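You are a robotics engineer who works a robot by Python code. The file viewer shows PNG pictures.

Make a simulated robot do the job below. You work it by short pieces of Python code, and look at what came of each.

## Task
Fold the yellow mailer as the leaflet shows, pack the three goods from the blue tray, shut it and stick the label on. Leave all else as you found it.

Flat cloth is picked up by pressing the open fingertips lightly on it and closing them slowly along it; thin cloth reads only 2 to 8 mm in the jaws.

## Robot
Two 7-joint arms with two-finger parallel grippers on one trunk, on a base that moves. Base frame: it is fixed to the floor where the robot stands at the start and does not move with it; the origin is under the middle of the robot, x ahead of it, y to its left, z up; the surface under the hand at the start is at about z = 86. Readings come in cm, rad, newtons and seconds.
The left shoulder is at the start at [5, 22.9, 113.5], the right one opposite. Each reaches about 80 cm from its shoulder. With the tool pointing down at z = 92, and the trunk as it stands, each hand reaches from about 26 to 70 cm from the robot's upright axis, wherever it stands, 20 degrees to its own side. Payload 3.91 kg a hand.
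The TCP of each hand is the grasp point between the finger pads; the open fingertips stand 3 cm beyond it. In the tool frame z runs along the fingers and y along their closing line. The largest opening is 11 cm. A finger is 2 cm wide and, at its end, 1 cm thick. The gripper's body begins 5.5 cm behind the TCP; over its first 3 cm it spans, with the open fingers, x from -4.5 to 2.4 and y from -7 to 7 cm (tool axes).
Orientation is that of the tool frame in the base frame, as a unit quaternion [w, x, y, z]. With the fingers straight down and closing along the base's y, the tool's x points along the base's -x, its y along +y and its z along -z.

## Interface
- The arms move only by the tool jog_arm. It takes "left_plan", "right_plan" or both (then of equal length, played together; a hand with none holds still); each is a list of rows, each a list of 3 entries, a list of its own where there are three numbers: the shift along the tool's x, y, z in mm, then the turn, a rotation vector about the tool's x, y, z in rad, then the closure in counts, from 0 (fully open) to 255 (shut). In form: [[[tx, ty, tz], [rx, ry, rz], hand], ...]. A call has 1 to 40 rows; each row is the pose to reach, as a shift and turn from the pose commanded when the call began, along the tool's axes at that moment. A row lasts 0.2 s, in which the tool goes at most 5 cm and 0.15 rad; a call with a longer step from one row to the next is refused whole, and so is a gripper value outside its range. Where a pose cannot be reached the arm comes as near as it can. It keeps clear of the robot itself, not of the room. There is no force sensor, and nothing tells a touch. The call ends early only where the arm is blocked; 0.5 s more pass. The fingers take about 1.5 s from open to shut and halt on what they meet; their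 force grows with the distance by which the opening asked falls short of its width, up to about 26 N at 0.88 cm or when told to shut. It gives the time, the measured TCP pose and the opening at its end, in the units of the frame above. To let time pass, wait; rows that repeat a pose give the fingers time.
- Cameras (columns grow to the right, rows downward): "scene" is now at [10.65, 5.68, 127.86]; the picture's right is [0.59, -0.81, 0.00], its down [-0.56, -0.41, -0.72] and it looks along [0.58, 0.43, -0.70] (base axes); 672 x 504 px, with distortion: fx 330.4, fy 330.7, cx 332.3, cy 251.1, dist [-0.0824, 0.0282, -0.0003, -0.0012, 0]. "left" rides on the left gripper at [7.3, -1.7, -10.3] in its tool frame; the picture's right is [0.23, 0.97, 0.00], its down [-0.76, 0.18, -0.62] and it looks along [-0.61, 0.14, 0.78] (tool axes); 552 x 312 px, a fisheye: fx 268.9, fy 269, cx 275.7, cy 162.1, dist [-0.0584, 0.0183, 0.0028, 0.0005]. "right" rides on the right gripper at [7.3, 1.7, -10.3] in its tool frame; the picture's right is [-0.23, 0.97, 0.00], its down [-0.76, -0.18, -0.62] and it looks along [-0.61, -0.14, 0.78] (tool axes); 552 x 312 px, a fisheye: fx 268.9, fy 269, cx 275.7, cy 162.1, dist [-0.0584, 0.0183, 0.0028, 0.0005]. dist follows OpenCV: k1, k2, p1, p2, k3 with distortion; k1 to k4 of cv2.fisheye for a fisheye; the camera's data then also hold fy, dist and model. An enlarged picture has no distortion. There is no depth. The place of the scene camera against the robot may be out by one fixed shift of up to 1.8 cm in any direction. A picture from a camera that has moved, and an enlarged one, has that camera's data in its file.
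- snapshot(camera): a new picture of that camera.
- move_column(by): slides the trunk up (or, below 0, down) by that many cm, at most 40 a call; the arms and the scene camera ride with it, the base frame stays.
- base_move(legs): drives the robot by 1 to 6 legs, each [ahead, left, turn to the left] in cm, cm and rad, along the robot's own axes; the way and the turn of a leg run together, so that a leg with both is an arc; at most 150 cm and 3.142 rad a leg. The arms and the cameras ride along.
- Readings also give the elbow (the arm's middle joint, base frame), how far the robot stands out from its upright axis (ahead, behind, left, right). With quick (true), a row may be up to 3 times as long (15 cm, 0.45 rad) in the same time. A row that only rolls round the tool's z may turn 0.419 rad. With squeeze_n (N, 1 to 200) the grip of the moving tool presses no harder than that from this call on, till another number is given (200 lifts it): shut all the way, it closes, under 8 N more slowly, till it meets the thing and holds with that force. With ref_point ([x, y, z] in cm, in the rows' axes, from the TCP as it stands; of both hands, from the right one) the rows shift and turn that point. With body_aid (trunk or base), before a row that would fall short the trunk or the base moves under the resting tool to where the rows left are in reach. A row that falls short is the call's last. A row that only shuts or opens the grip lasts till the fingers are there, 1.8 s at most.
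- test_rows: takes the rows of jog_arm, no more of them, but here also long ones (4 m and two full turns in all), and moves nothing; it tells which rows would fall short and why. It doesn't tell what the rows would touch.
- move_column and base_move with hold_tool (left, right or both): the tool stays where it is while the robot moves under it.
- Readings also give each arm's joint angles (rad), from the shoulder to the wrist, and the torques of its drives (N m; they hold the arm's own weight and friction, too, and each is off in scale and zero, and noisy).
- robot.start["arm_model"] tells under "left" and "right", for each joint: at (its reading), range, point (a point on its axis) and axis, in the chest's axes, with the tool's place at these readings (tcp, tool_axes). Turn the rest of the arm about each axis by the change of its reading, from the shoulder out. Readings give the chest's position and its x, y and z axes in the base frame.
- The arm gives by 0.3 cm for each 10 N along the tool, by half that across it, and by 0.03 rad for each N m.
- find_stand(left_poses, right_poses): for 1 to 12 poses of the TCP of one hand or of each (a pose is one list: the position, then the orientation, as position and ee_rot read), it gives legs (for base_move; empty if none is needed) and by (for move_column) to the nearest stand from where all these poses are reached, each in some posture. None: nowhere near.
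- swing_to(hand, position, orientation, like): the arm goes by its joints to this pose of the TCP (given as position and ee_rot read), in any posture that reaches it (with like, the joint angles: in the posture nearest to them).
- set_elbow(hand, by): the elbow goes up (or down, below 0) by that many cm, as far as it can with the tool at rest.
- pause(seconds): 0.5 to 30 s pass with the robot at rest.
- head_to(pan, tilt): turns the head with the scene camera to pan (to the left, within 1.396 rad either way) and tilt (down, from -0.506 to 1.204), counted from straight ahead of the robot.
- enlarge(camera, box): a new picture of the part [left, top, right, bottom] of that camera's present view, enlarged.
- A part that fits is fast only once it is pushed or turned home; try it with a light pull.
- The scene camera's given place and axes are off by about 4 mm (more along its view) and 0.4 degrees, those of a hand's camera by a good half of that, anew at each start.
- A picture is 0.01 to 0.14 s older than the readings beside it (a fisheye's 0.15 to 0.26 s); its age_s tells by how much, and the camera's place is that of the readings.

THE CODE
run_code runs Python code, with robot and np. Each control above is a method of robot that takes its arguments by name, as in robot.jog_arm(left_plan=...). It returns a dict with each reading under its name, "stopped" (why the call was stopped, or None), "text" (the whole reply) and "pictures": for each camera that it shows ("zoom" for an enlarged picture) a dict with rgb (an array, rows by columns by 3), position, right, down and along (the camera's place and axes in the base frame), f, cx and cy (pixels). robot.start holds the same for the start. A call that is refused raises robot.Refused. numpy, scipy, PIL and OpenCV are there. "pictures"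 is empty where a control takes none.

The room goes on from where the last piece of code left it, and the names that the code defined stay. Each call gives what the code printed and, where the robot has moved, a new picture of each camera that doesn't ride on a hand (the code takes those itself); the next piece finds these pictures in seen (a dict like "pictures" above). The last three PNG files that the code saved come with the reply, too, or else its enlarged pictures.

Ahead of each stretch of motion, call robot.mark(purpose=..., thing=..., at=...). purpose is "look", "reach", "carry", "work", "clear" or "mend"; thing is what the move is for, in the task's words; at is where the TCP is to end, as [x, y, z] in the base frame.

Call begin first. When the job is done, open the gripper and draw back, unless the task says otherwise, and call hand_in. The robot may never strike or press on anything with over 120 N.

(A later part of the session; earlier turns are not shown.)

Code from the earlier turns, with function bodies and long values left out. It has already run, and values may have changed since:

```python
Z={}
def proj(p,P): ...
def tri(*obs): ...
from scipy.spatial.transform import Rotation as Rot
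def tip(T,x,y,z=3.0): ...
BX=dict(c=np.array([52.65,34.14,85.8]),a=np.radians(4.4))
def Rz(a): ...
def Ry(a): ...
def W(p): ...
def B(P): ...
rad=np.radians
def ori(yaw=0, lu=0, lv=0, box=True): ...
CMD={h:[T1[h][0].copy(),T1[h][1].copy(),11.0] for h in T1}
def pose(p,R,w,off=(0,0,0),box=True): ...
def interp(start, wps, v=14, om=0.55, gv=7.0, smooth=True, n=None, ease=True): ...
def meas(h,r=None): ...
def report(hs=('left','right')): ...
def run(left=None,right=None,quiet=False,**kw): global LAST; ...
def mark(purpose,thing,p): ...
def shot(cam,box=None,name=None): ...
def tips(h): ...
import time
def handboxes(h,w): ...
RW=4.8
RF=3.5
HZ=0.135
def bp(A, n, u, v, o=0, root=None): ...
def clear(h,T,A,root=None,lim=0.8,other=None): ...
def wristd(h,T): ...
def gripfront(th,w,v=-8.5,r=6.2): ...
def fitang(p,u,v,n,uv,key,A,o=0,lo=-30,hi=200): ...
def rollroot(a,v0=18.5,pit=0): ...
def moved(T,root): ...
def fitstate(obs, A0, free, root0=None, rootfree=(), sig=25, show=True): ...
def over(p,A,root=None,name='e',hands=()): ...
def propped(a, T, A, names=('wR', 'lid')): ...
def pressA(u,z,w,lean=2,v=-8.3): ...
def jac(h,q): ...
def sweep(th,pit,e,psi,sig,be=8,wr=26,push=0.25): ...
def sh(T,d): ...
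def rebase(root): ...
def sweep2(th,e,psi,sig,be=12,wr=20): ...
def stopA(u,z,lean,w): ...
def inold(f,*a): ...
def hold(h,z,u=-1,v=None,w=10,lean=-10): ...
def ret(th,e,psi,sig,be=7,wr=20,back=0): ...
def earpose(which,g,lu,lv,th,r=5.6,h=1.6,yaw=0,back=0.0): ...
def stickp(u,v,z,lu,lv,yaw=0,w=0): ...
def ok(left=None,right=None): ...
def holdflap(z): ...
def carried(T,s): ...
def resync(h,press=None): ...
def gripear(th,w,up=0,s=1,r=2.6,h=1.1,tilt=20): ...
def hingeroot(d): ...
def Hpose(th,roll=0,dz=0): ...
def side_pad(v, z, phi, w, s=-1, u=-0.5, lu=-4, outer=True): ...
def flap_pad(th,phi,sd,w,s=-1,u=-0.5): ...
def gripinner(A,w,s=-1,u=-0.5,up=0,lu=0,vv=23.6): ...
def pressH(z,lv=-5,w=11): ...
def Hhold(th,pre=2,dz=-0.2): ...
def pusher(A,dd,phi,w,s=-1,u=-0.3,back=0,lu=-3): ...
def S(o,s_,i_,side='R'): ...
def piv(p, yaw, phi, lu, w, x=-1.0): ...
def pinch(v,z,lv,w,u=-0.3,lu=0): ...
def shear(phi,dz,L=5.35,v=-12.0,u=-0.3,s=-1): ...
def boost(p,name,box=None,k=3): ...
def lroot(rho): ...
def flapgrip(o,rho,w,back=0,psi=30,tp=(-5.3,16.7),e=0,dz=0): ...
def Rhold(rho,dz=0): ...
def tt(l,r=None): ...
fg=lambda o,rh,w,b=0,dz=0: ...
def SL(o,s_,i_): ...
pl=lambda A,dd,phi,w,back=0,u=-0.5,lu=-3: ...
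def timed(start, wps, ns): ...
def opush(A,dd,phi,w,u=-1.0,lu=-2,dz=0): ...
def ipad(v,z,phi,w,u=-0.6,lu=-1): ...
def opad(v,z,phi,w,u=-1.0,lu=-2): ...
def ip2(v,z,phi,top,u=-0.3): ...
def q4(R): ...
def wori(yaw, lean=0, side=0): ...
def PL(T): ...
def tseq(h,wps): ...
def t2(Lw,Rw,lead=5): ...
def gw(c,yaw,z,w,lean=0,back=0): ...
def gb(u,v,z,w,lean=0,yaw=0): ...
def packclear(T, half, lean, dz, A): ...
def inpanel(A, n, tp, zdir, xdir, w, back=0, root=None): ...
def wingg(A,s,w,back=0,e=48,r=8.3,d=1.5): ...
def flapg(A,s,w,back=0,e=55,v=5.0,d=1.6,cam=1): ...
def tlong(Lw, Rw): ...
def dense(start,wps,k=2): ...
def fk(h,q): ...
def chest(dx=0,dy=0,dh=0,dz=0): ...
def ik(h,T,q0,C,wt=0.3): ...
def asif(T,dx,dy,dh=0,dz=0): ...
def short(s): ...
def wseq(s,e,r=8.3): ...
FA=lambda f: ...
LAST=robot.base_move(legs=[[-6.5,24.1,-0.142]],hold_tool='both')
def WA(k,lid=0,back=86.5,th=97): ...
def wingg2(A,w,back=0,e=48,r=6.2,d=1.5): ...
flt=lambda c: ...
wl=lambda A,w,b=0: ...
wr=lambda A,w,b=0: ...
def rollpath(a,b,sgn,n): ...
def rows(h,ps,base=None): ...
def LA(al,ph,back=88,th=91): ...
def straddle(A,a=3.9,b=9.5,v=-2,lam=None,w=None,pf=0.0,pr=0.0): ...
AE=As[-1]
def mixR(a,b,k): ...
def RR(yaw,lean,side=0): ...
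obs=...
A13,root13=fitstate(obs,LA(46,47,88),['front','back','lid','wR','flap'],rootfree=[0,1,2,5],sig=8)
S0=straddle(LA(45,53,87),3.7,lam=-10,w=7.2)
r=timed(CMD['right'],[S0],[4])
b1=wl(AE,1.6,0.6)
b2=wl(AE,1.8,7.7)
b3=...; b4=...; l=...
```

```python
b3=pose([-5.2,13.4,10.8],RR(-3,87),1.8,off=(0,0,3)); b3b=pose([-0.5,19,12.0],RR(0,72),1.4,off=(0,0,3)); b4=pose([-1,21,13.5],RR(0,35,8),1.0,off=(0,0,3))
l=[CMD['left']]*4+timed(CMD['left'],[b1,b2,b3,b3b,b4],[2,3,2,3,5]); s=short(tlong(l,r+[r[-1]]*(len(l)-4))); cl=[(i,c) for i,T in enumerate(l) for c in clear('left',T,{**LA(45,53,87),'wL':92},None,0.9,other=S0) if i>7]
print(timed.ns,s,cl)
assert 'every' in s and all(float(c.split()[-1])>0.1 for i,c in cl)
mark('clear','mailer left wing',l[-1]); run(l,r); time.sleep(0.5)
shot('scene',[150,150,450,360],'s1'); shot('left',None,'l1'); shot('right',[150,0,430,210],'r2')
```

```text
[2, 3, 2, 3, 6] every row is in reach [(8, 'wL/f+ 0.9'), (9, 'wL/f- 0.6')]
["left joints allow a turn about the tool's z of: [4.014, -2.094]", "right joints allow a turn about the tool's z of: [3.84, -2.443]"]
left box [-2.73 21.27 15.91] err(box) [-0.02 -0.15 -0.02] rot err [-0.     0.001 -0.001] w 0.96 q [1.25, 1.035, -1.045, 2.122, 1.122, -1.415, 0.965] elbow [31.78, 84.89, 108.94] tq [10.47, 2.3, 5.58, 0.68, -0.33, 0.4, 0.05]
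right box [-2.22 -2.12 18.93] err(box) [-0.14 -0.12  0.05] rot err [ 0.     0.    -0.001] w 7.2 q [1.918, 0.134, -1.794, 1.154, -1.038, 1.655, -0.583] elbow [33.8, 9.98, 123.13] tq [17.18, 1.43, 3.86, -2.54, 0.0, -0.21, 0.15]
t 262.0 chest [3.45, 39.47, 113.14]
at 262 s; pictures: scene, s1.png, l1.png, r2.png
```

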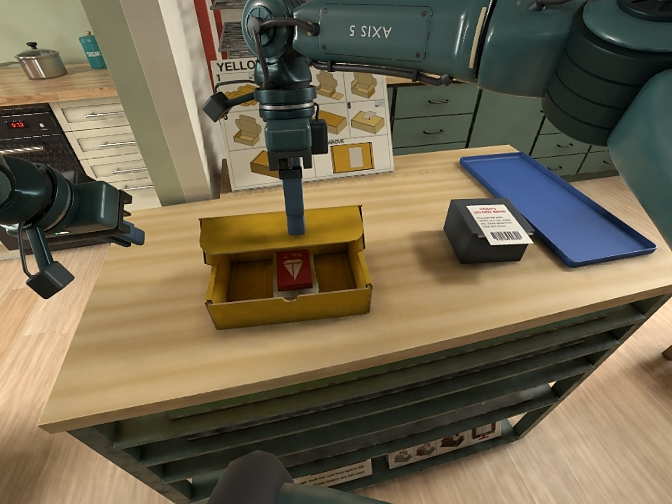

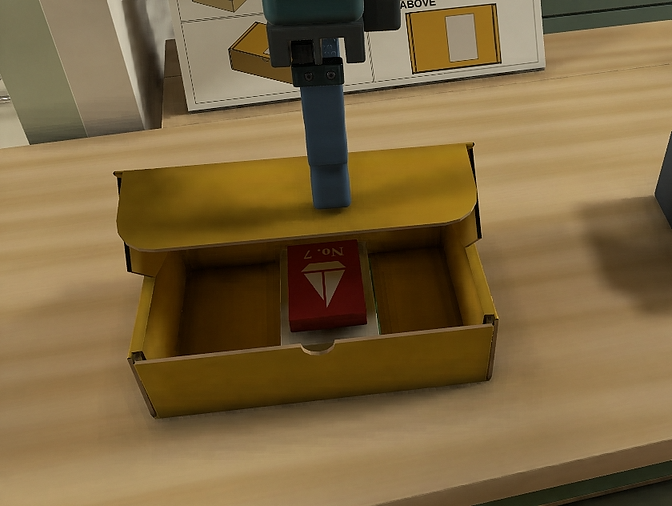

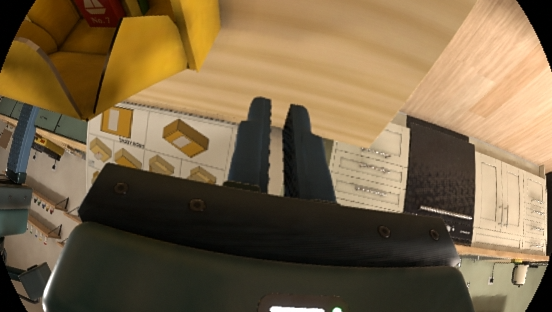

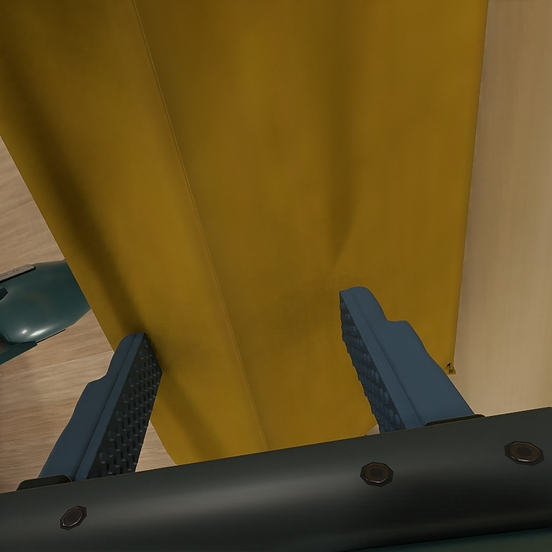

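```python
shot('left',[10,0,240,150],'l2')
obs=[(Z['s1'],114,173,'lid',28.5,10.75,0),(Z['s1'],473,144,'lid',28.5,-10.75,0),(Z['s1'],129,272,'wL',26,16.4,0),(Z['s1'],480,238,'wR',26,-16.4,0),(Z['s1'],144,251,'flap',34.5,8.7,0),(Z['s1'],450,224,'flap',34.5,-8.7,0),
(Z['s1'],133,365,'front',-13.92,11.55,-HZ),(Z['s1'],493,326,'front',-13.92,-11.55,-HZ),(Z['s1'],158,418,'front',-7.4,11.55,-HZ),(Z['s1'],487,380,'front',-7.4,-11.55,-HZ),(Z['r2'],455,373,'back',14,-11.55,-HZ),(Z['l1'],88,119,'lid',28.5,10.75,-HZ),(Z['l1'],123,17,'wL',26,16.4,-HZ),(Z['l1'],190,66,'oL',7.6,18.4,-HZ)]
A14,root14=fitstate(obs,LA(46,55,87),['front','back','lid','wR','wL','flap'],rootfree=[0,1,2,5],sig=8); over(Z['l2'],A14,root14,'e1'); over(Z['s1'],A14,root14,'e2')
print(bp(A14,'lid',28.5,0,0,root14),bp(A14,'lid',14,0,0,root14),[B(t).round(2) for t in tips('right')])
```

```text
{'front': 85.9, 'back': 87.1, 'lid': 46.7, 'wR': 86.9, 'wL': 86.4, 'flap': 59.3} root [-0.45 -0.17  0.08  0.    0.    0.91] res [1.9 1.3 1.3 1.7 1.8 7.2 1.7 1.7 0.8 3.5 4.4 3.3 0.2 9.2]
[-2.711 -0.201 17.22 ] [ 7.327 -0.042  6.758] [array([ 0.87, -1.17, 15.34]), array([-6.34, -1.15, 16.61]), array([ 0.86, -3.09, 15.34]), array([-6.35, -3.07, 16.61])]
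at 262 s; pictures: l2.png, e1.png, e2.png
```

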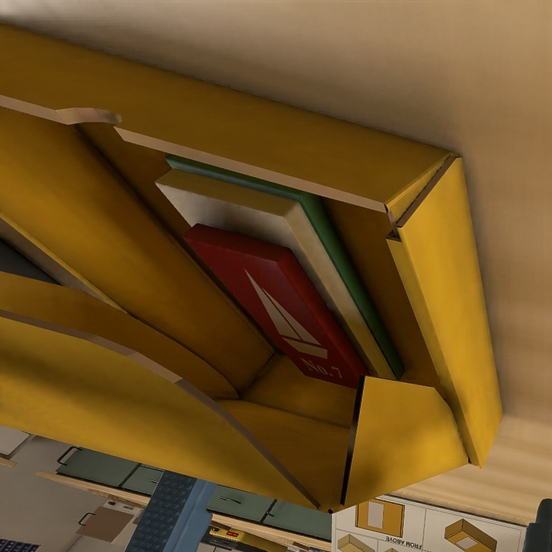

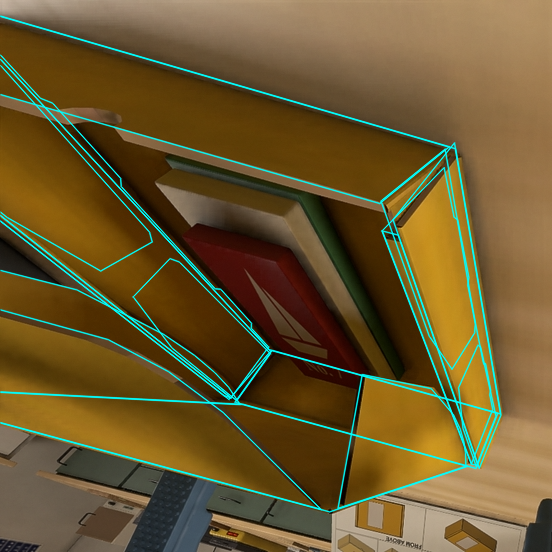

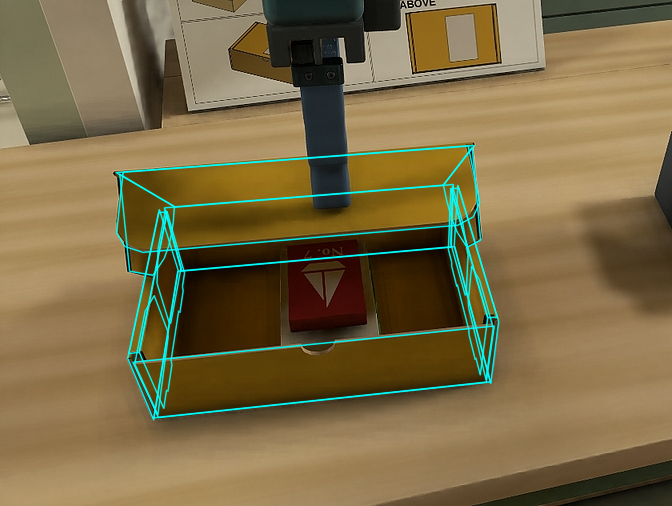

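```python
rebase((Rz(rad(0.6)),np.array([-0.35,-0.12,0])))
sts=[straddle(LA(46,69,87),3.7,lam=-10.5,w=7.3),straddle(LA(45,81,87),3.7,9.7),straddle(LA(39,92,87),3.7,9.7,pr=0.1),straddle(LA(33,100,87),3.7,9.7,pr=0.1),straddle(LA(27,103,87),3.7,9.7,pr=0.1)]
for T in sts: print(B(tip(T,0,-T[2]/2)).round(2),B(tip(T,0,T[2]/2)).round(2),round(T[2],2))
r=timed(CMD['right'],sts,[2,2,2,2,3]); print(timed.ns,clear('right',sts[-1],LA(27,103,87),None,1.0,other=CMD['left']))
ok(None,r); mark('work','mailer lid and tuck flap',r[-1]); run(None,r); time.sleep(0.5)
shot('scene',[170,190,410,350],'s1'); shot('left',[10,0,240,150],'l2'); over(Z['l2'],LA(27,103,87),None,'e1')
```

```text
BX [54.14 33.18 86.  ] -7.54
[-5.74 -2.   15.79] [ 1.44 -2.   14.45] 7.3
[-5.53 -2.   14.86] [ 1.03 -2.   13.63] 6.68
[-5.81 -2.   12.93] [ 0.28 -2.   12.81] 6.09
[-5.94 -2.   11.22] [-0.32 -2.   11.99] 5.67
[-6.15 -2.    9.7 ] [-0.83 -2.   11.11] 5.5
[2, 2, 2, 2, 3] ['lid/f+ 0.0', 'flap/f- 0.1']
11 every row is in reach
["right joints allow a turn about the tool's z of: [3.491, -2.793]"]
right box [-4.47 -2.08 13.21] err(box) [-0.21 -0.08 -0.1 ] rot err [0.005 0.004 0.004] w 5.49 q [1.998, 0.265, -1.929, 1.719, -1.445, 1.237, -0.176] elbow [32.19, 6.14, 125.27] tq [15.41, 1.15, 4.53, -4.05, -0.62, -0.34, 0.07]
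t 265.0 chest [3.38, 39.58, 113.2]
at 265 s; pictures: scene, s1.png, l2.png, e1.png
```

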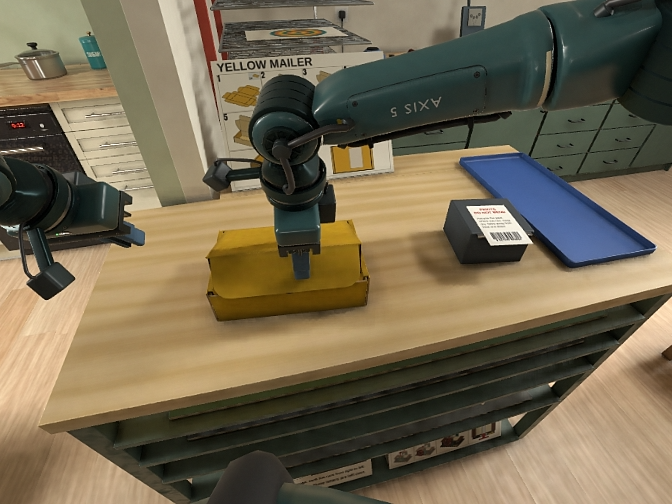

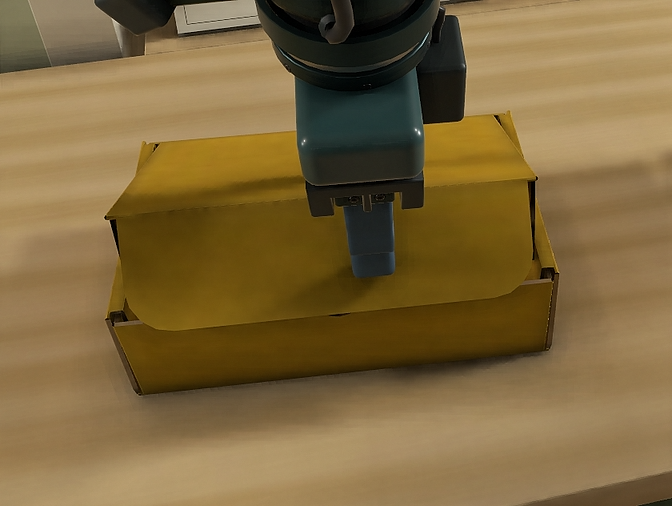

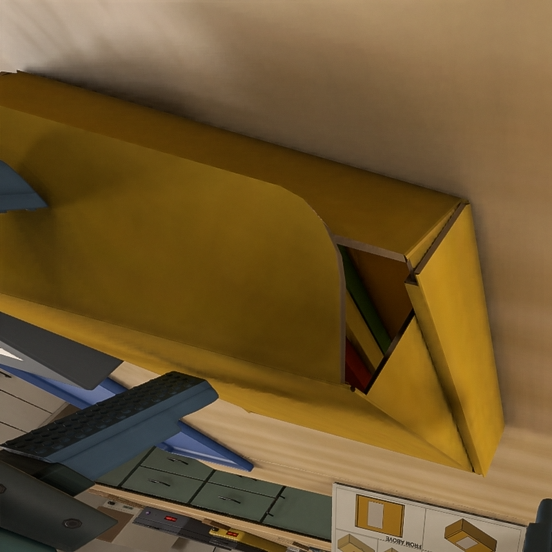

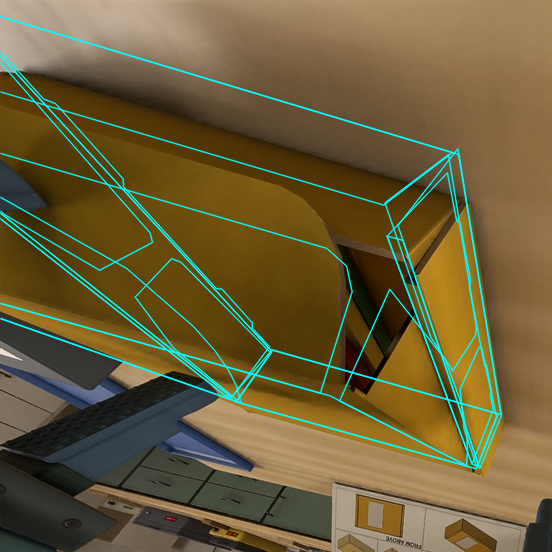

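```python
obs=[(Z['s1'],105,218,'lid',28.5,10.75,0),(Z['s1'],537,178,'lid',28.5,-10.75,0),(Z['s1'],166,331,'flap',34.5,8.7,-HZ),(Z['s1'],496,298,'flap',34.5,-8.7,-HZ),(Z['s1'],143,143,'back',14,11.55,0),(Z['s1'],510,111,'back',14,-11.55,0),
(Z['s1'],112,326,'front',-13.92,11.55,-HZ),(Z['s1'],553,283,'front',-13.92,-11.55,-HZ),(Z['s1'],142,395,'front',-7.4,11.55,-HZ),(Z['s1'],546,350,'front',-7.4,-11.55,-HZ),
(Z['l2'],354,391,'lid',28.5,10.75,0),(Z['l2'],278,184,'flap',34.5,8.7,-HZ),(Z['l2'],405,254,'front',-13.92,11.55,-HZ),(Z['l2'],458,197,'front',-7.4,11.55,-HZ),(Z['l2'],484,474,'oL',7.6,18.4,-HZ),(Z['l2'],414,311,'wL',26,16.4,0)]
obs=obs[:-1]
A15,root15=fitstate(obs,LA(25,80,87),['front','back','lid','flap'],rootfree=[0,1,2,5],sig=10); over(Z['l2'],A15,root15,'e1',hands=('right',)); over(Z['s1'],A15,root15,'e2')
print('K',bp(A15,'lid',28.5,-2,0,root15),'tip',bp(A15,'flap',34.5,-2,0,root15),'wall top',bp(A15,'front',-13.92,-2,0,root15),'hinge',bp(A15,'lid',14,-2,0,root15),[B(t).round(2) for t in tips('right')])
print(clear('right',[*meas('right'),5.49],A15,root15,1.0))
```

```text
{'front': 85.5, 'back': 89.7, 'lid': 67.5, 'flap': 73.4} root [1.61 0.08 0.04 0.   0.   0.76] res [ 1.2  0.8  6.7 12.1  4.1  7.   2.2  1.1  2.2  2.7  3.5  4.3  5.   1.6  4.7]
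K [-4.255 -1.994 12.328] tip [-8.061 -2.045  7.69 ] wall top [-6.272 -2.021  6.672] hinge [ 9.117 -1.817  6.722] [array([-1.  , -1.1 , 11.02]), array([-6.43, -1.11,  9.6 ]), array([-0.99, -3.02, 11.01]), array([-6.42, -3.03,  9.59])]
['lid/f+ -0.1', 'flap/f- -0.2']
at 265 s; pictures: e1.png, e2.png
```

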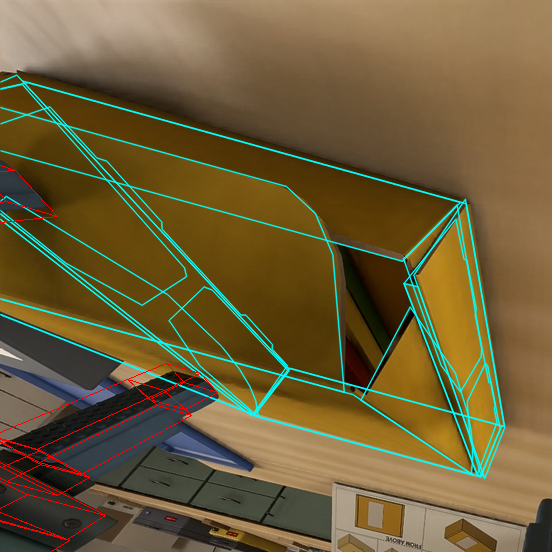

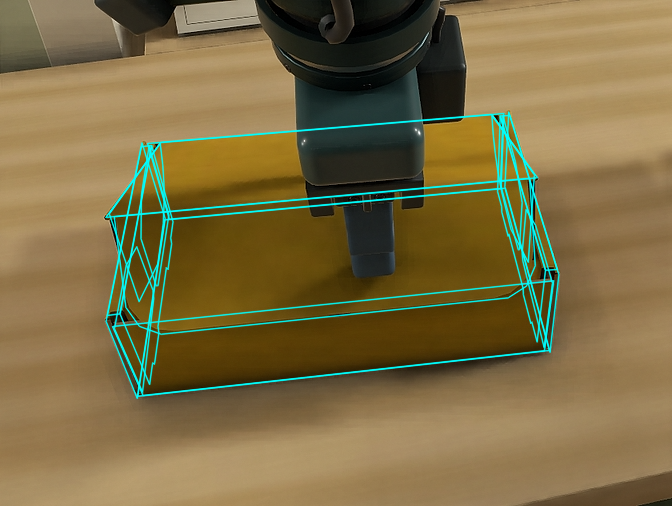

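```python
rebase((Rz(rad(0.5)),np.array([1.6,0.05,0])))
Ab=LA(23,73,89.5)
def stop(u,v=1.5,z=3.0,lv=20,lu=0): return pose([u,v,z],ori(0,lu,lv),0,off=(0.98,0,3))
for lv,v0 in ((20,1.5),(25,2.5),(28,4)):
    wps=[pose([5,17,14],RR(0,15,14),0.5,off=(0,0,3)),stop(9.2,v0+6,10.5,lv),stop(9.0,v0+0.8,5,lv),stop(7.65,v0,3.2,lv)+[6]]
    l=interp(CMD['left'],wps,v=16); s=short(tlong(l,None)); cl=[(i,c) for i,T in enumerate(l) for c in clear('left',T,Ab,None,0.8,other=CMD['right'])]
    print(lv,v0,round(wristd('left',l[-1]),1),s,cl)
```

```text
BX [55.74 33.02 86.  ] -7.04
20 1.5 61.1 every row is in reach [(11, 'back/f+ 0.4'), (11, 'back/f- 0.4'), (11, 'lid/f+ 0.4'), (11, 'lid/f- 0.4'), (12, 'back/f+ -0.0'), (12, 'back/f- -0.0'), (12, 'lid/f+ -0.0'), (12, 'lid/f- -0.0')]
25 2.5 60.5 every row is in reach [(10, 'back/f+ 0.4'), (10, 'back/f- 0.4'), (10, 'lid/f+ 0.4'), (10, 'lid/f- 0.4'), (11, 'back/f+ -0.0'), (11, 'back/f- -0.0'), (11, 'lid/f+ -0.0'), (11, 'lid/f- -0.0')]
28 4 60.1 every row is in reach [(10, 'back/f+ 0.4'), (10, 'back/f- 0.4'), (10, 'lid/f+ 0.4'), (10, 'lid/f- 0.4'), (11, 'back/f+ -0.0'), (11, 'back/f- -0.0'), (11, 'lid/f+ -0.0'), (11, 'lid/f- -0.0')]
at 265 s; pictures: scene
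```

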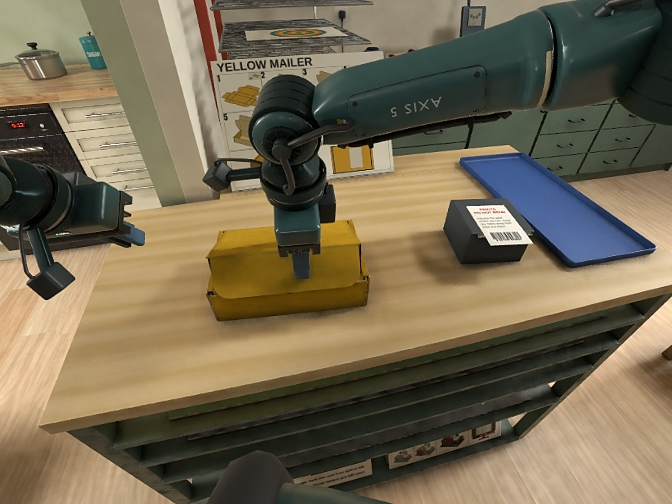

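```python
lv,v0=25,2.5
l=interp(CMD['left'],[pose([5,17,14],RR(0,15,14),0.5,off=(0,0,3)),stop(9.2,v0+6,10.5,lv),stop(9.0,v0+0.8,5,lv),stop(7.6,v0,3.2,lv)+[6]],v=16)
mark('mend','mailer back wall',l[-1]); run(l,None)
sts=[straddle(LA(25.5,80,89.5),3.5,10.3,pr=-0.1),straddle(LA(27.5,92,89.5),3.55,10.3,pr=-0.1),straddle(LA(27,104,89.5),3.6,10.3,pr=-0.05)]
print(B(tip(CMD['right'],0,-2.75)).round(2),B(tip(CMD['right'],0,2.75)).round(2))
for T in sts: print(B(tip(T,0,-T[2]/2)).round(2),B(tip(T,0,T[2]/2)).round(2),round(T[2],2))
r=timed(CMD['right'],sts,[2,2,3]); print(clear('right',sts[-1],LA(27,104,89.5),None,1.0,other=CMD['left']))
ok(None,r); mark('work','mailer tuck flap',r[-1]); run(None,r); report(['left']); time.sleep(0.5)
shot('scene',[185,200,395,335],'s1'); shot('right',None,'r1'); over(Z['s1'],LA(27,104,89.5),None,'e1')
```

```text
["left joints allow a turn about the tool's z of: [3.491, -2.443]"]
left box [8.69 3.79 6.07] err(box) [0.11 0.02 0.15] rot err [ 0.002 -0.002  0.   ] w 0.0 q [1.319, 0.201, -1.124, 0.855, 1.48, -1.449, 0.586] elbow [42.05, 61.77, 106.45] tq [14.89, -1.93, 3.26, 3.87, 0.91, -0.59, 0.07]
t 267.8 chest [3.39, 39.58, 113.19]
[-7.77 -1.98  9.7 ] [-2.45 -2.03 11.11]
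[-7.72 -2.   10.16] [-1.69 -2.   11.33] 6.15
[-7.   -2.   10.23] [-1.52 -2.   11.65] 5.66
[-6.35 -2.    9.79] [-1.59 -2.   11.53] 5.07
['lid/f+ 0.1', 'flap/f- 0.0']
7 every row is in reach
["right joints allow a turn about the tool's z of: [3.142, -2.793]"]
right box [-5.25 -2.1  13.59] err(box) [-0.25 -0.1   0.11] rot err [0.    0.005 0.007] w 5.14 q [2.014, 0.265, -1.948, 1.752, -1.534, 1.204, -0.129] elbow [32.05, 6.1, 125.61] tq [15.86, 0.8, 5.09, -5.97, -1.53, -0.73, 0.25]
t 270.0 chest [3.37, 39.58, 113.19]
left box [8.68 3.67 6.01] err(box) [ 0.1  -0.1   0.09] rot err [ 0.002 -0.002  0.   ] w 0.0 q [1.318, 0.201, -1.124, 0.855, 1.482, -1.449, 0.588] elbow [42.05, 61.77, 106.45] tq [16.37, -1.08, 3.6, 3.82, 0.85, -0.38, 0.0]
t 270.0 chest [3.37, 39.58, 113.19]
at 270 s; pictures: scene, s1.png, r1.png, e1.png
```

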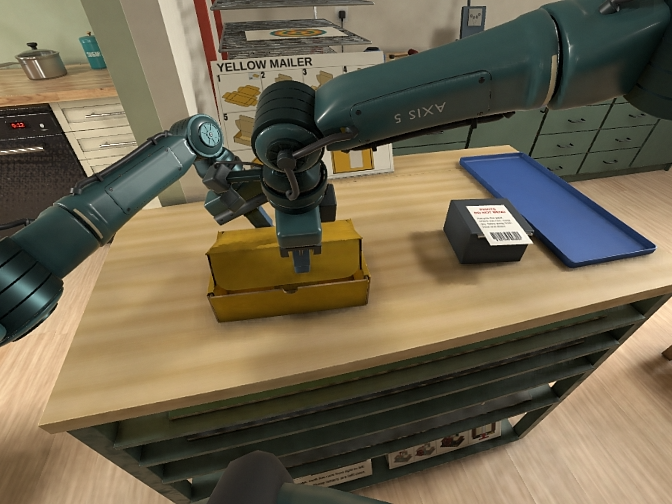

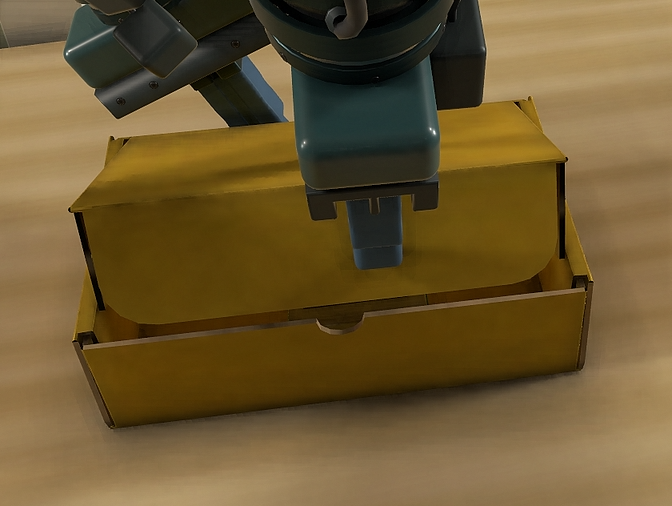

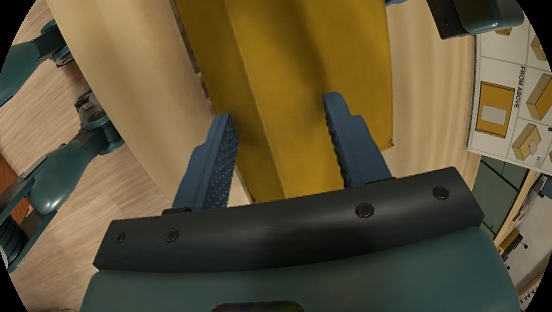

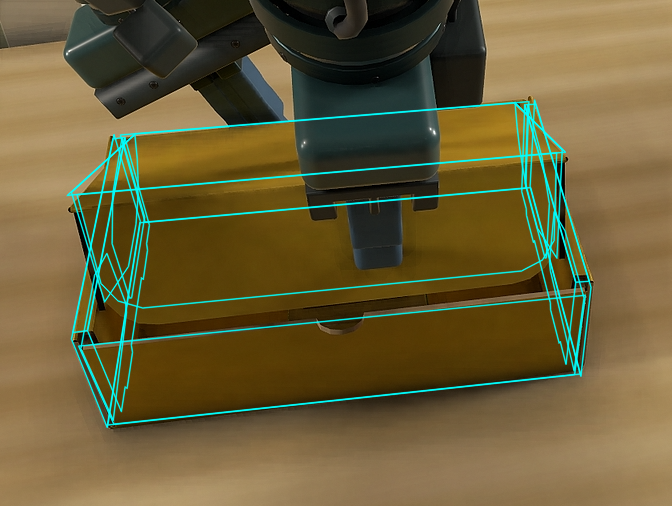

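```python
shot('right',[160,0,420,210],'r2')
obs=[(Z['s1'],69,209,'lid',28.5,10.75,0),(Z['s1'],566,159,'lid',28.5,-10.75,0),(Z['s1'],143,325,'flap',34.5,8.7,-HZ),(Z['s1'],518,282,'flap',34.5,-8.7,-HZ),(Z['s1'],110,138,'back',14,11.55,0),(Z['s1'],530,98,'back',14,-11.55,0),
(Z['s1'],80,351,'front',-13.92,11.55,-HZ),(Z['s1'],585,292,'front',-13.92,-11.55,-HZ),(Z['s1'],116,428,'front',-7.4,11.55,-HZ),(Z['s1'],577,370,'front',-7.4,-11.55,-HZ),(Z['s1'],102,310,'wL',26,16.4,0),(Z['s1'],563,258,'wR',26,-16.4,0)]
A16,root16=fitstate(obs,LA(25,100,89.5),['front','back','lid','flap','wL','wR'],rootfree=[0,1,5],sig=8); over(Z['r2'],A16,root16,'e1',hands=('right',)); over(Z['s1'],A16,root16,'e2')
print('K',bp(A16,'lid',28.5,-2,0,root16),'tip',bp(A16,'flap',34.5,-2,-HZ,root16),'wall top',bp(A16,'front',-13.92,-2,HZ,root16),[B(t).round(2) for t in tips('right')])
print(clear('right',[*meas('right'),5.14],A16,root16,1.0))
```

```text
{'front': 84.6, 'back': 90.4, 'lid': 64.4, 'flap': 99.9, 'wL': 89.0, 'wR': 87.3} root [0.13 0.09 0.   0.   0.   1.17] res [0.4 1.  1.1 5.6 5.1 6.5 0.9 0.7 1.7 2.7 1.4 1.7]
K [-5.562 -2.031 12.84 ] tip [-7.266 -2.066  7.086] wall top [-7.712 -2.075  6.639] [array([-1.77, -1.11, 11.65]), array([-6.72, -1.14,  9.88]), array([-1.75, -3.03, 11.65]), array([-6.7 , -3.06,  9.88])]
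['lid/f+ 0.4', 'flap/f- 0.2']
at 270 s; pictures: r2.png, e1.png, e2.png
```

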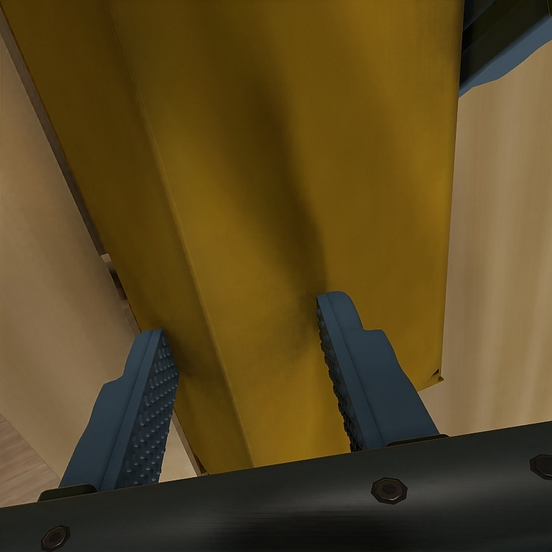

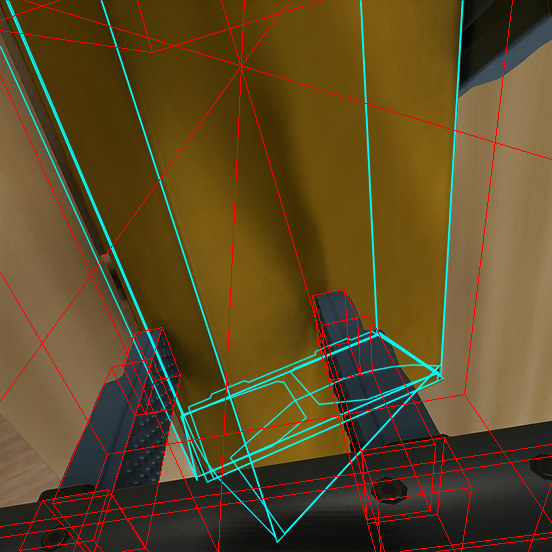

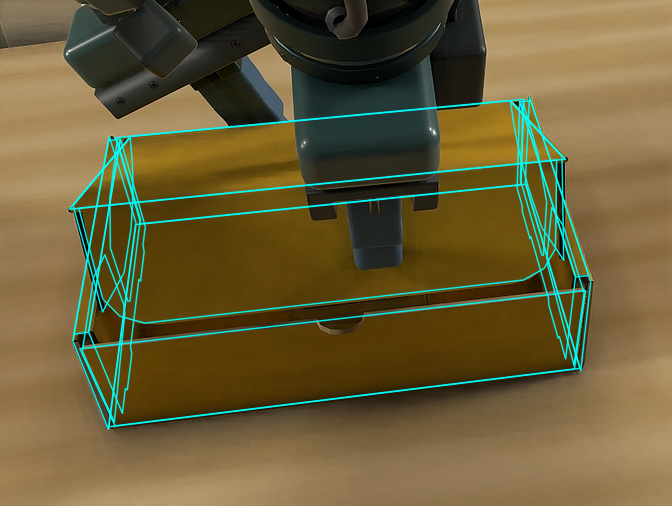

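```python
def st2(al,ph,du=0.2): return sh(straddle(LA(al,ph,90),3.15,10.4,pr=0.0),[du,0,-0.05])
sts=[st2(24,104),st2(20,103),st2(16,101)]
for T in sts: print(B(tip(T,0,-T[2]/2)).round(2),B(tip(T,0,T[2]/2)).round(2),round(T[2],2))
r=timed(CMD['right'],sts,[2,2,2]); print(clear('right',sts[-1],LA(16,101,90),None,1.0,other=CMD['left']))
ok(None,r); mark('work','mailer tuck flap',r[-1]); run(None,r); time.sleep(0.3)
shot('scene',[185,200,395,335],'s1')
```

```text
[-6.28 -2.    9.45] [-1.8  -2.   10.99] 4.74
[-6.49 -2.    8.48] [-2.08 -2.   10.32] 4.78
[-6.7  -2.    7.51] [-2.31 -2.    9.63] 4.88
['front/f- 0.4', 'lid/f+ 0.1', 'flap/f- -0.1']
6 every row is in reach
["right joints allow a turn about the tool's z of: [2.967, -2.967]"]
right box [-5.91 -2.03 11.52] err(box) [-0.1  -0.03  0.25] rot err [-0.    -0.002  0.004] w 5.04 q [2.025, 0.248, -2.019, 1.857, -1.705, 1.133, 0.051] elbow [32.16, 6.63, 125.58] tq [13.61, 1.24, 3.8, -2.45, -0.25, -0.41, 0.23]
t 271.8 chest [3.39, 39.57, 113.22]
at 272 s; pictures: scene, s1.png
```

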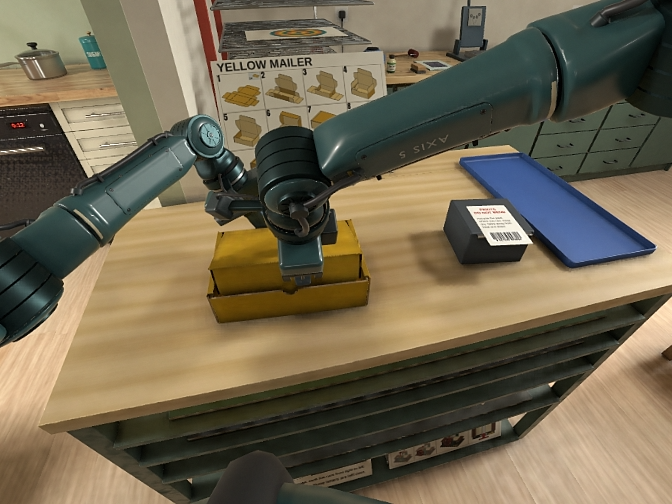

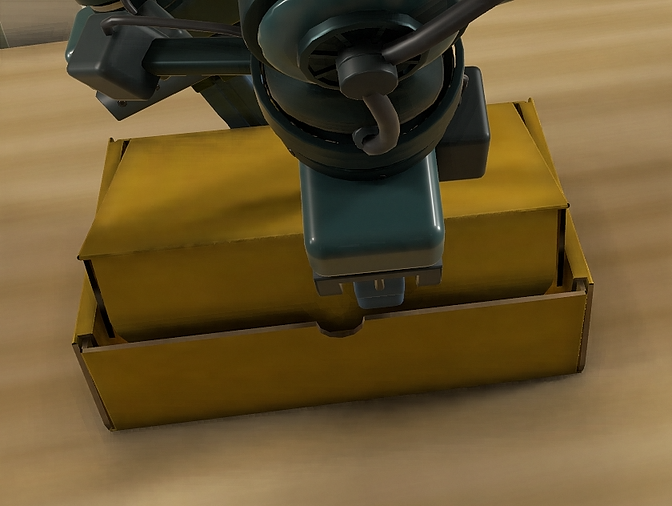

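```python
def rear(al,lam,w,b=10.4,dz=0): return sh(pose(bp(LA(al,95,90),'lid',14+b,-2,-HZ),ori(-90,-lam,0),w,off=(0,w/2,3)),[0.1,0,dz])
sts=[rear(15.5,14,5.7),rear(14,6,7.0),rear(7,4,7.0),rear(0,3,7.0,dz=-0.1),rear(-1,3,7.0,dz=-0.5)]
r=timed(CMD['right'],sts,[2,2,2,2,2])
for T in r: print(B(tip(T,0,-T[2]/2)).round(2),B(tip(T,0,T[2]/2)).round(2),[c for c in clear('right',T,LA(0,92,90),None,0.5,other=CMD['left']) if 'lid/f+' not in c])
ok(None,r); mark('work','mailer lid',r[-1]); run(None,r); time.sleep(0.3)
shot('scene',[185,200,395,335],'s1'); shot('right',None,'r1')
```

```text
[-7.32 -2.    7.91] [-2.38 -2.    9.65] []
[-7.97 -2.    8.22] [-2.44 -2.    9.59] []
[-8.83 -2.    8.43] [-2.43 -2.    9.47] []
[-9.47 -2.    8.6 ] [-2.51 -2.    9.33] []
[-9.64 -2.    8.26] [-2.66 -2.    8.84] ['hands 4.0']
[-9.74 -2.    7.6 ] [-2.76 -2.    8.09] ['hands 3.5']
[-9.81 -2.    6.94] [-2.82 -2.    7.34] ['hands 3.1']
[-9.84 -2.    6.35] [-2.85 -2.    6.72] ['hands 3.0']
[-9.84 -2.    5.99] [-2.85 -2.    6.36] ['hands 2.9']
[-9.84 -2.    5.77] [-2.85 -2.    6.14] ['hands 2.9']
10 every row is in reach
["right joints allow a turn about the tool's z of: [3.665, -2.618]"]
right box [-6.61 -1.97  9.19] err(box) [-0.11  0.03  0.24] rot err [ 0.002 -0.008  0.005] w 7.01 q [1.881, 0.241, -1.934, 1.599, -1.323, 1.269, -0.318] elbow [33.5, 6.82, 121.89] tq [12.39, 1.03, 2.84, -1.07, 0.22, -0.3, 0.19]
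t 274.0 chest [3.35, 39.58, 113.23]
at 274 s; pictures: scene, s1.png, r1.png
```

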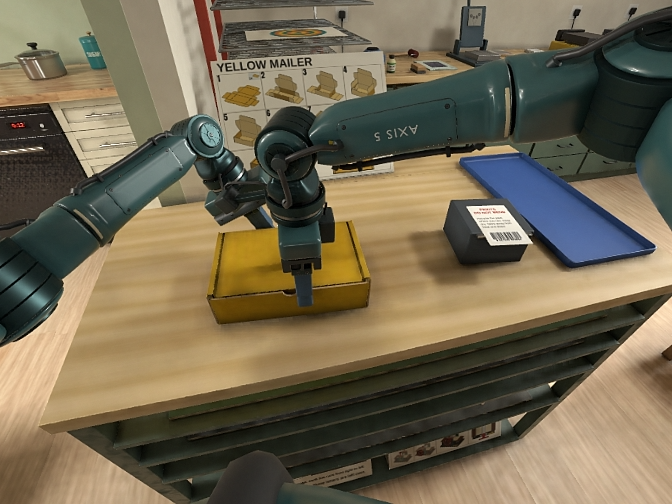

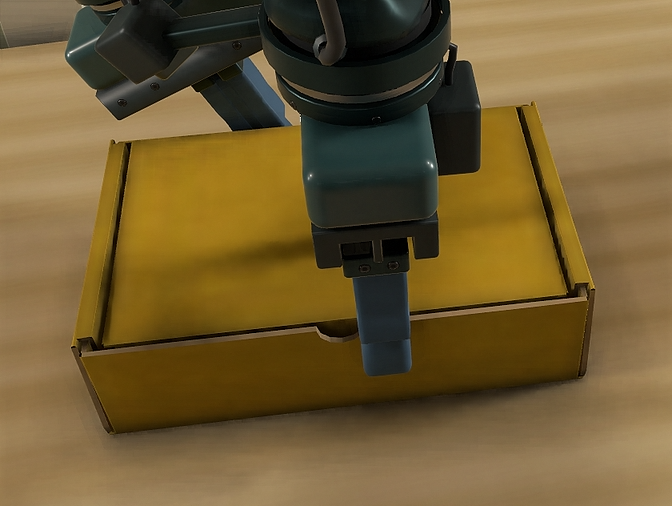

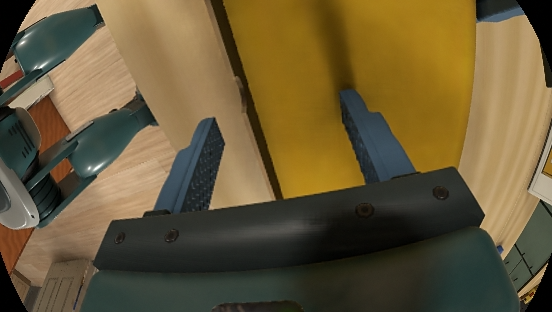

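```python
print(handboxes('right',0.0),RF,RW)
LF=np.array([47.32,-3.2,93.37]); LYAW=-11.6
def labelframe(c,yaw,tilt): return Rz(rad(yaw))@Ry(rad(tilt)),np.array(c,float)   # origin: middle of the free end; tilt: far end down
def lgrip(Fr,psi,w,back=0,e=0,inn=1.6,side=0,cam=1):
    p=rad(psi); z=np.array([np.cos(p),np.sin(p),0]); x=cam*np.array([-np.sin(p),np.cos(p),0]); R=Fr[0]@Ry(rad(e))@np.array([x,np.cross(z,x),z]).T
    return pose(Fr[1]+Fr[0]@[inn,side,0],R,w,off=(0,0,3+back),box=False)
def lidframe(tilt,h): 
    far=W([5.8,-2.25,6.8+h]); R=Rz(BX['a'])@Ry(rad(tilt)); return R,far-R@[11.6,0,0]
AC=LA(-1,92,90); F0=labelframe(LF,LYAW,0)
up=sh(CMD['right'],[0,-1,5.5]); up[2]=5
for psi in (0,15,30):
  for e in (0,5):
    G=lgrip(F0,psi,0,0,e); P=lgrip(lidframe(11,0),psi,0,0,e)
    wps=[up,pose([-8,-20,13],RR(-85,45),3,off=(0,0,3)),sh(lgrip(F0,psi,2,4,e+5),[0,0,1]),G,sh(G,[-2,0,4]),sh(P,[0,-10,5]),sh(P,[0,0,2]),P,lgrip(lidframe(11,0),psi,1,4,e)]
    print(psi,e,short(tlong(None,dense(CMD['right'],wps,4))),clear('right',G,AC,None,2.0),clear('right',P,AC,None,1.0))
```

```text
{'f+tip': (-1.0, 1.0, 0.0, 1.0, 1, 3), 'f+mid': (-1.0, 1.0, 0.0, 1.35, -4.3, 1), 'f+base': (-1.15, 1.15, 0.0, 1.5, -5.5, -4.3), 'f-tip': (-1.0, 1.0, -1.0, -0.0, 1, 3), 'f-mid': (-1.0, 1.0, -1.35, -0.0, -4.3, 1), 'f-base': (-1.15, 1.15, -1.5, -0.0, -5.5, -4.3), 'rail': (-1.9, 1.9, -5.3, 5.3, -7, -5.5), 'body': (-2.0, 2.0, -5.3, 5.3, -11, -7), 'conn': (-4.3, -2, -1.8, 1.8, -11, -6.8), 'cam': (6.4, 9.4, 0.4500000000000002, 3.25, -12.7, -9.5), 'brk': (3, 7, 0.4, 2.2, -14, -11.5)} 3.5 4.8
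0 0 right: rows 10-36 (row 10: joint 4 at its end; short by 3.3 cm and 0.14 rad) ['disp 1.6'] []
0 5 right: rows 10-29 (row 10: joint 4, 5 at its end; short by 0.8 cm and 0.035 rad) ['disp 1.6'] []
15 0 right: rows 24-36 (row 24: the arm would meet the robot's body; short by 4.5 cm and 0.052 rad) ['disp 1.4'] []
15 5 right: rows 24-36 (row 24: the arm would meet the robot's body; short by 5.4 cm and 0.052 rad) ['disp 1.4'] []
30 0 every row is in reach ['disp 1.1'] []
30 5 every row is in reach ['disp 1.1'] []
at 274 s; pictures: scene
```

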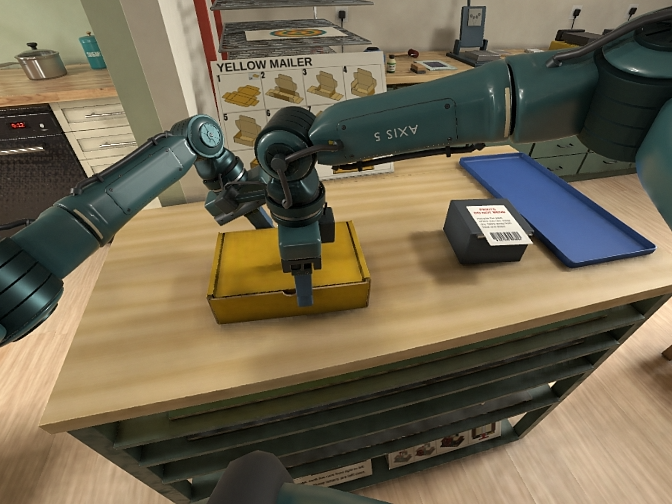

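```python
lg=lambda Fr,w,b=0,e=0: lgrip(Fr,30,w,b,e,1.45,0.4)
up=sh(CMD['right'],[-0.6,-1,4.5]); up[2]=6
pre=lg(F0,2.2,4.2)
mid=pose([-8,-21,13],Rot.from_matrix([up[1],pre[1]]).mean([0.45,0.55]).as_matrix(),3.2,off=(0,0,3))
r=interp(CMD['right'],[up,mid,sh(lg(F0,2.2,5.5,7),[0,1.5,1.2]),pre],v=18,om=0.62)
def lpress(u,v,z,w=0,lv=22,lu=-8): return pose([u,v,z],ori(0,lu,lv),w,off=(0,0,3))
l=[CMD['left']]*4+interp(CMD['left'],[stop(8.6,3.2,5,25),stop(8.4,4,9.5,24),lpress(5,2.5,13)],v=12)
for i,T in enumerate(r):
    c=clear('right',T,AC,None,1.5,other=l[min(i,len(l)-1)])
    if c: print(i,c)
q=np.array(LAST['right_joint angles']); C=chest()
for T in r: q,e=ik('right',T,q,C)
print(q.round(2),(C[0]+C[1]@fk('right',q)[2][3]).round(0))
ok(l,r); mark('reach','label',lg(F0,0)); run(l,r); time.sleep(0.5)
shot('scene',[185,200,395,335],'s1'); shot('scene',[430,190,590,320],'s2'); shot('right',[170,20,390,220],'r2')
```

```text
0 ['lid/f+ 1.4', 'hands 3.5']
[ 1.9   1.66 -2.57  1.9  -2.06 -0.62 -1.4 ] [ -0. -14. 111.]
18 every row is in reach
["left joints allow a turn about the tool's z of: [3.84, -2.094]", "right joints allow a turn about the tool's z of: [4.363, -1.571]"]
left box [ 4.54  3.64 15.67] err(box) [-0.07  0.01 -0.08] rot err [ 0.003 -0.003 -0.   ] w 0.0 q [1.422, 0.347, -1.117, 1.285, 1.45, -1.529, 0.869] elbow [41.84, 65.93, 109.54] tq [16.46, 0.05, 5.44, 1.76, 0.2, 0.31, 0.04]
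right box [ -9.08 -40.04   7.39] err(box) [-0.14 -0.26  0.02] rot err [-0.001  0.004  0.006] w 2.21 q [1.789, 1.66, -2.457, 1.897, -2.065, -0.628, -1.388] elbow [-0.19, -14.6, 111.3] tq [5.6, -1.02, 4.77, 1.97, 0.13, -1.1, 0.18]
t 278.2 chest [3.36, 39.62, 113.13]
at 278 s; pictures: scene, s1.png, s2.png, r2.png
```

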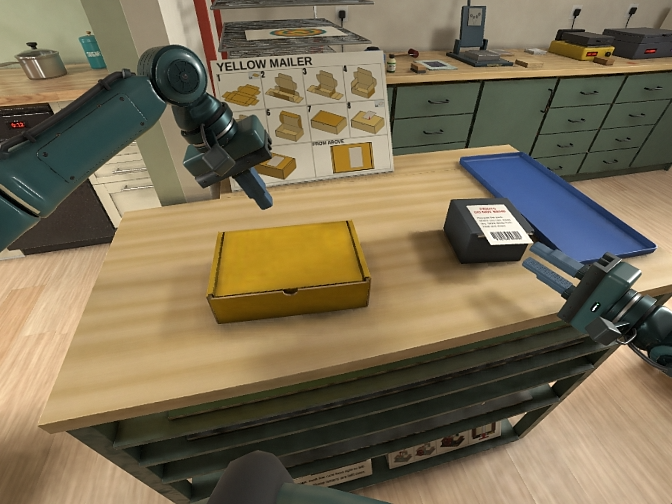

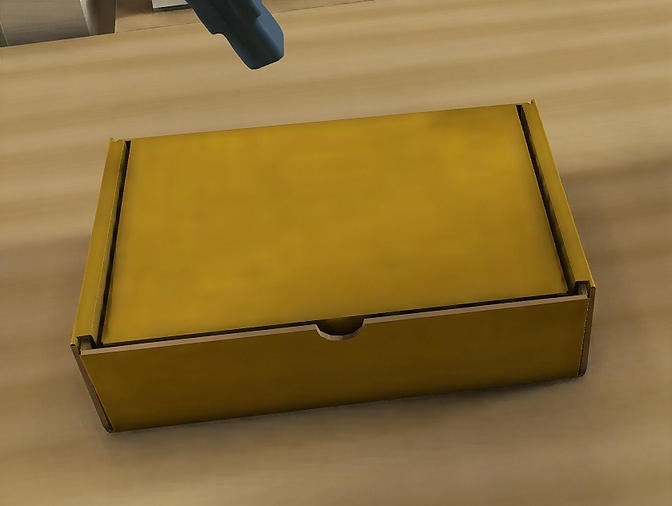

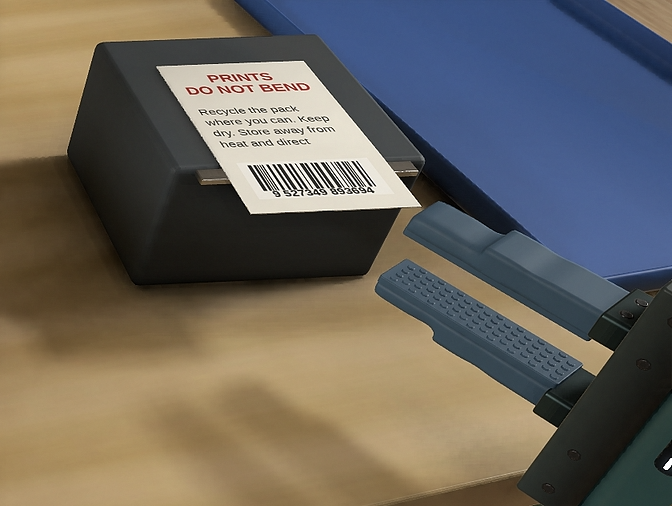

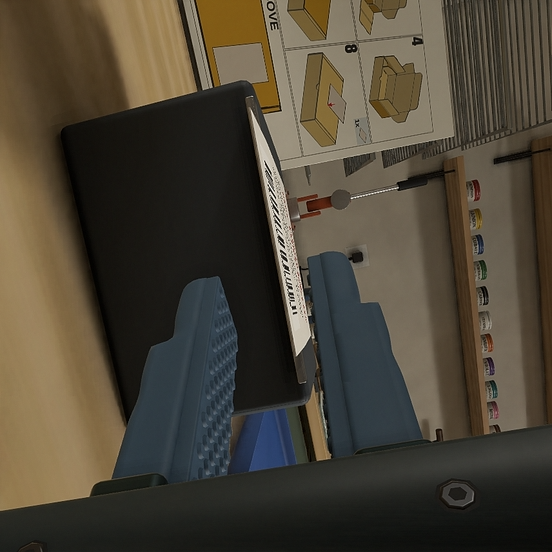

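```python
shot('right',[260,45,320,180],'r3')
for a,b in [((250,214),(253,121)),((421,206),(297,357))]:
    X,e=tri((Z['s2'],*a),(Z['r2'],*b)); print(X.round(2),np.round(e,2))
for P in ([48.08,0.53,93.37],[46.56,-6.92,93.37]): print(proj(Z['r2'],np.array(P)).round(1),proj(Z['s2'],np.array(P)).round(1))
shot('left',None,'l1'); shot('left',[60,0,400,200],'l2')
```

```text
[48.24  0.25 93.47] [0.23 0.23]
[46.51 -6.91 93.61] [0.07 0.07]
[[240.2 107.5]] [[249.7 215.1]]
[[287.8 357.2]] [[419.7 208.6]]
at 278 s; pictures: r3.png, l1.png, l2.png
```

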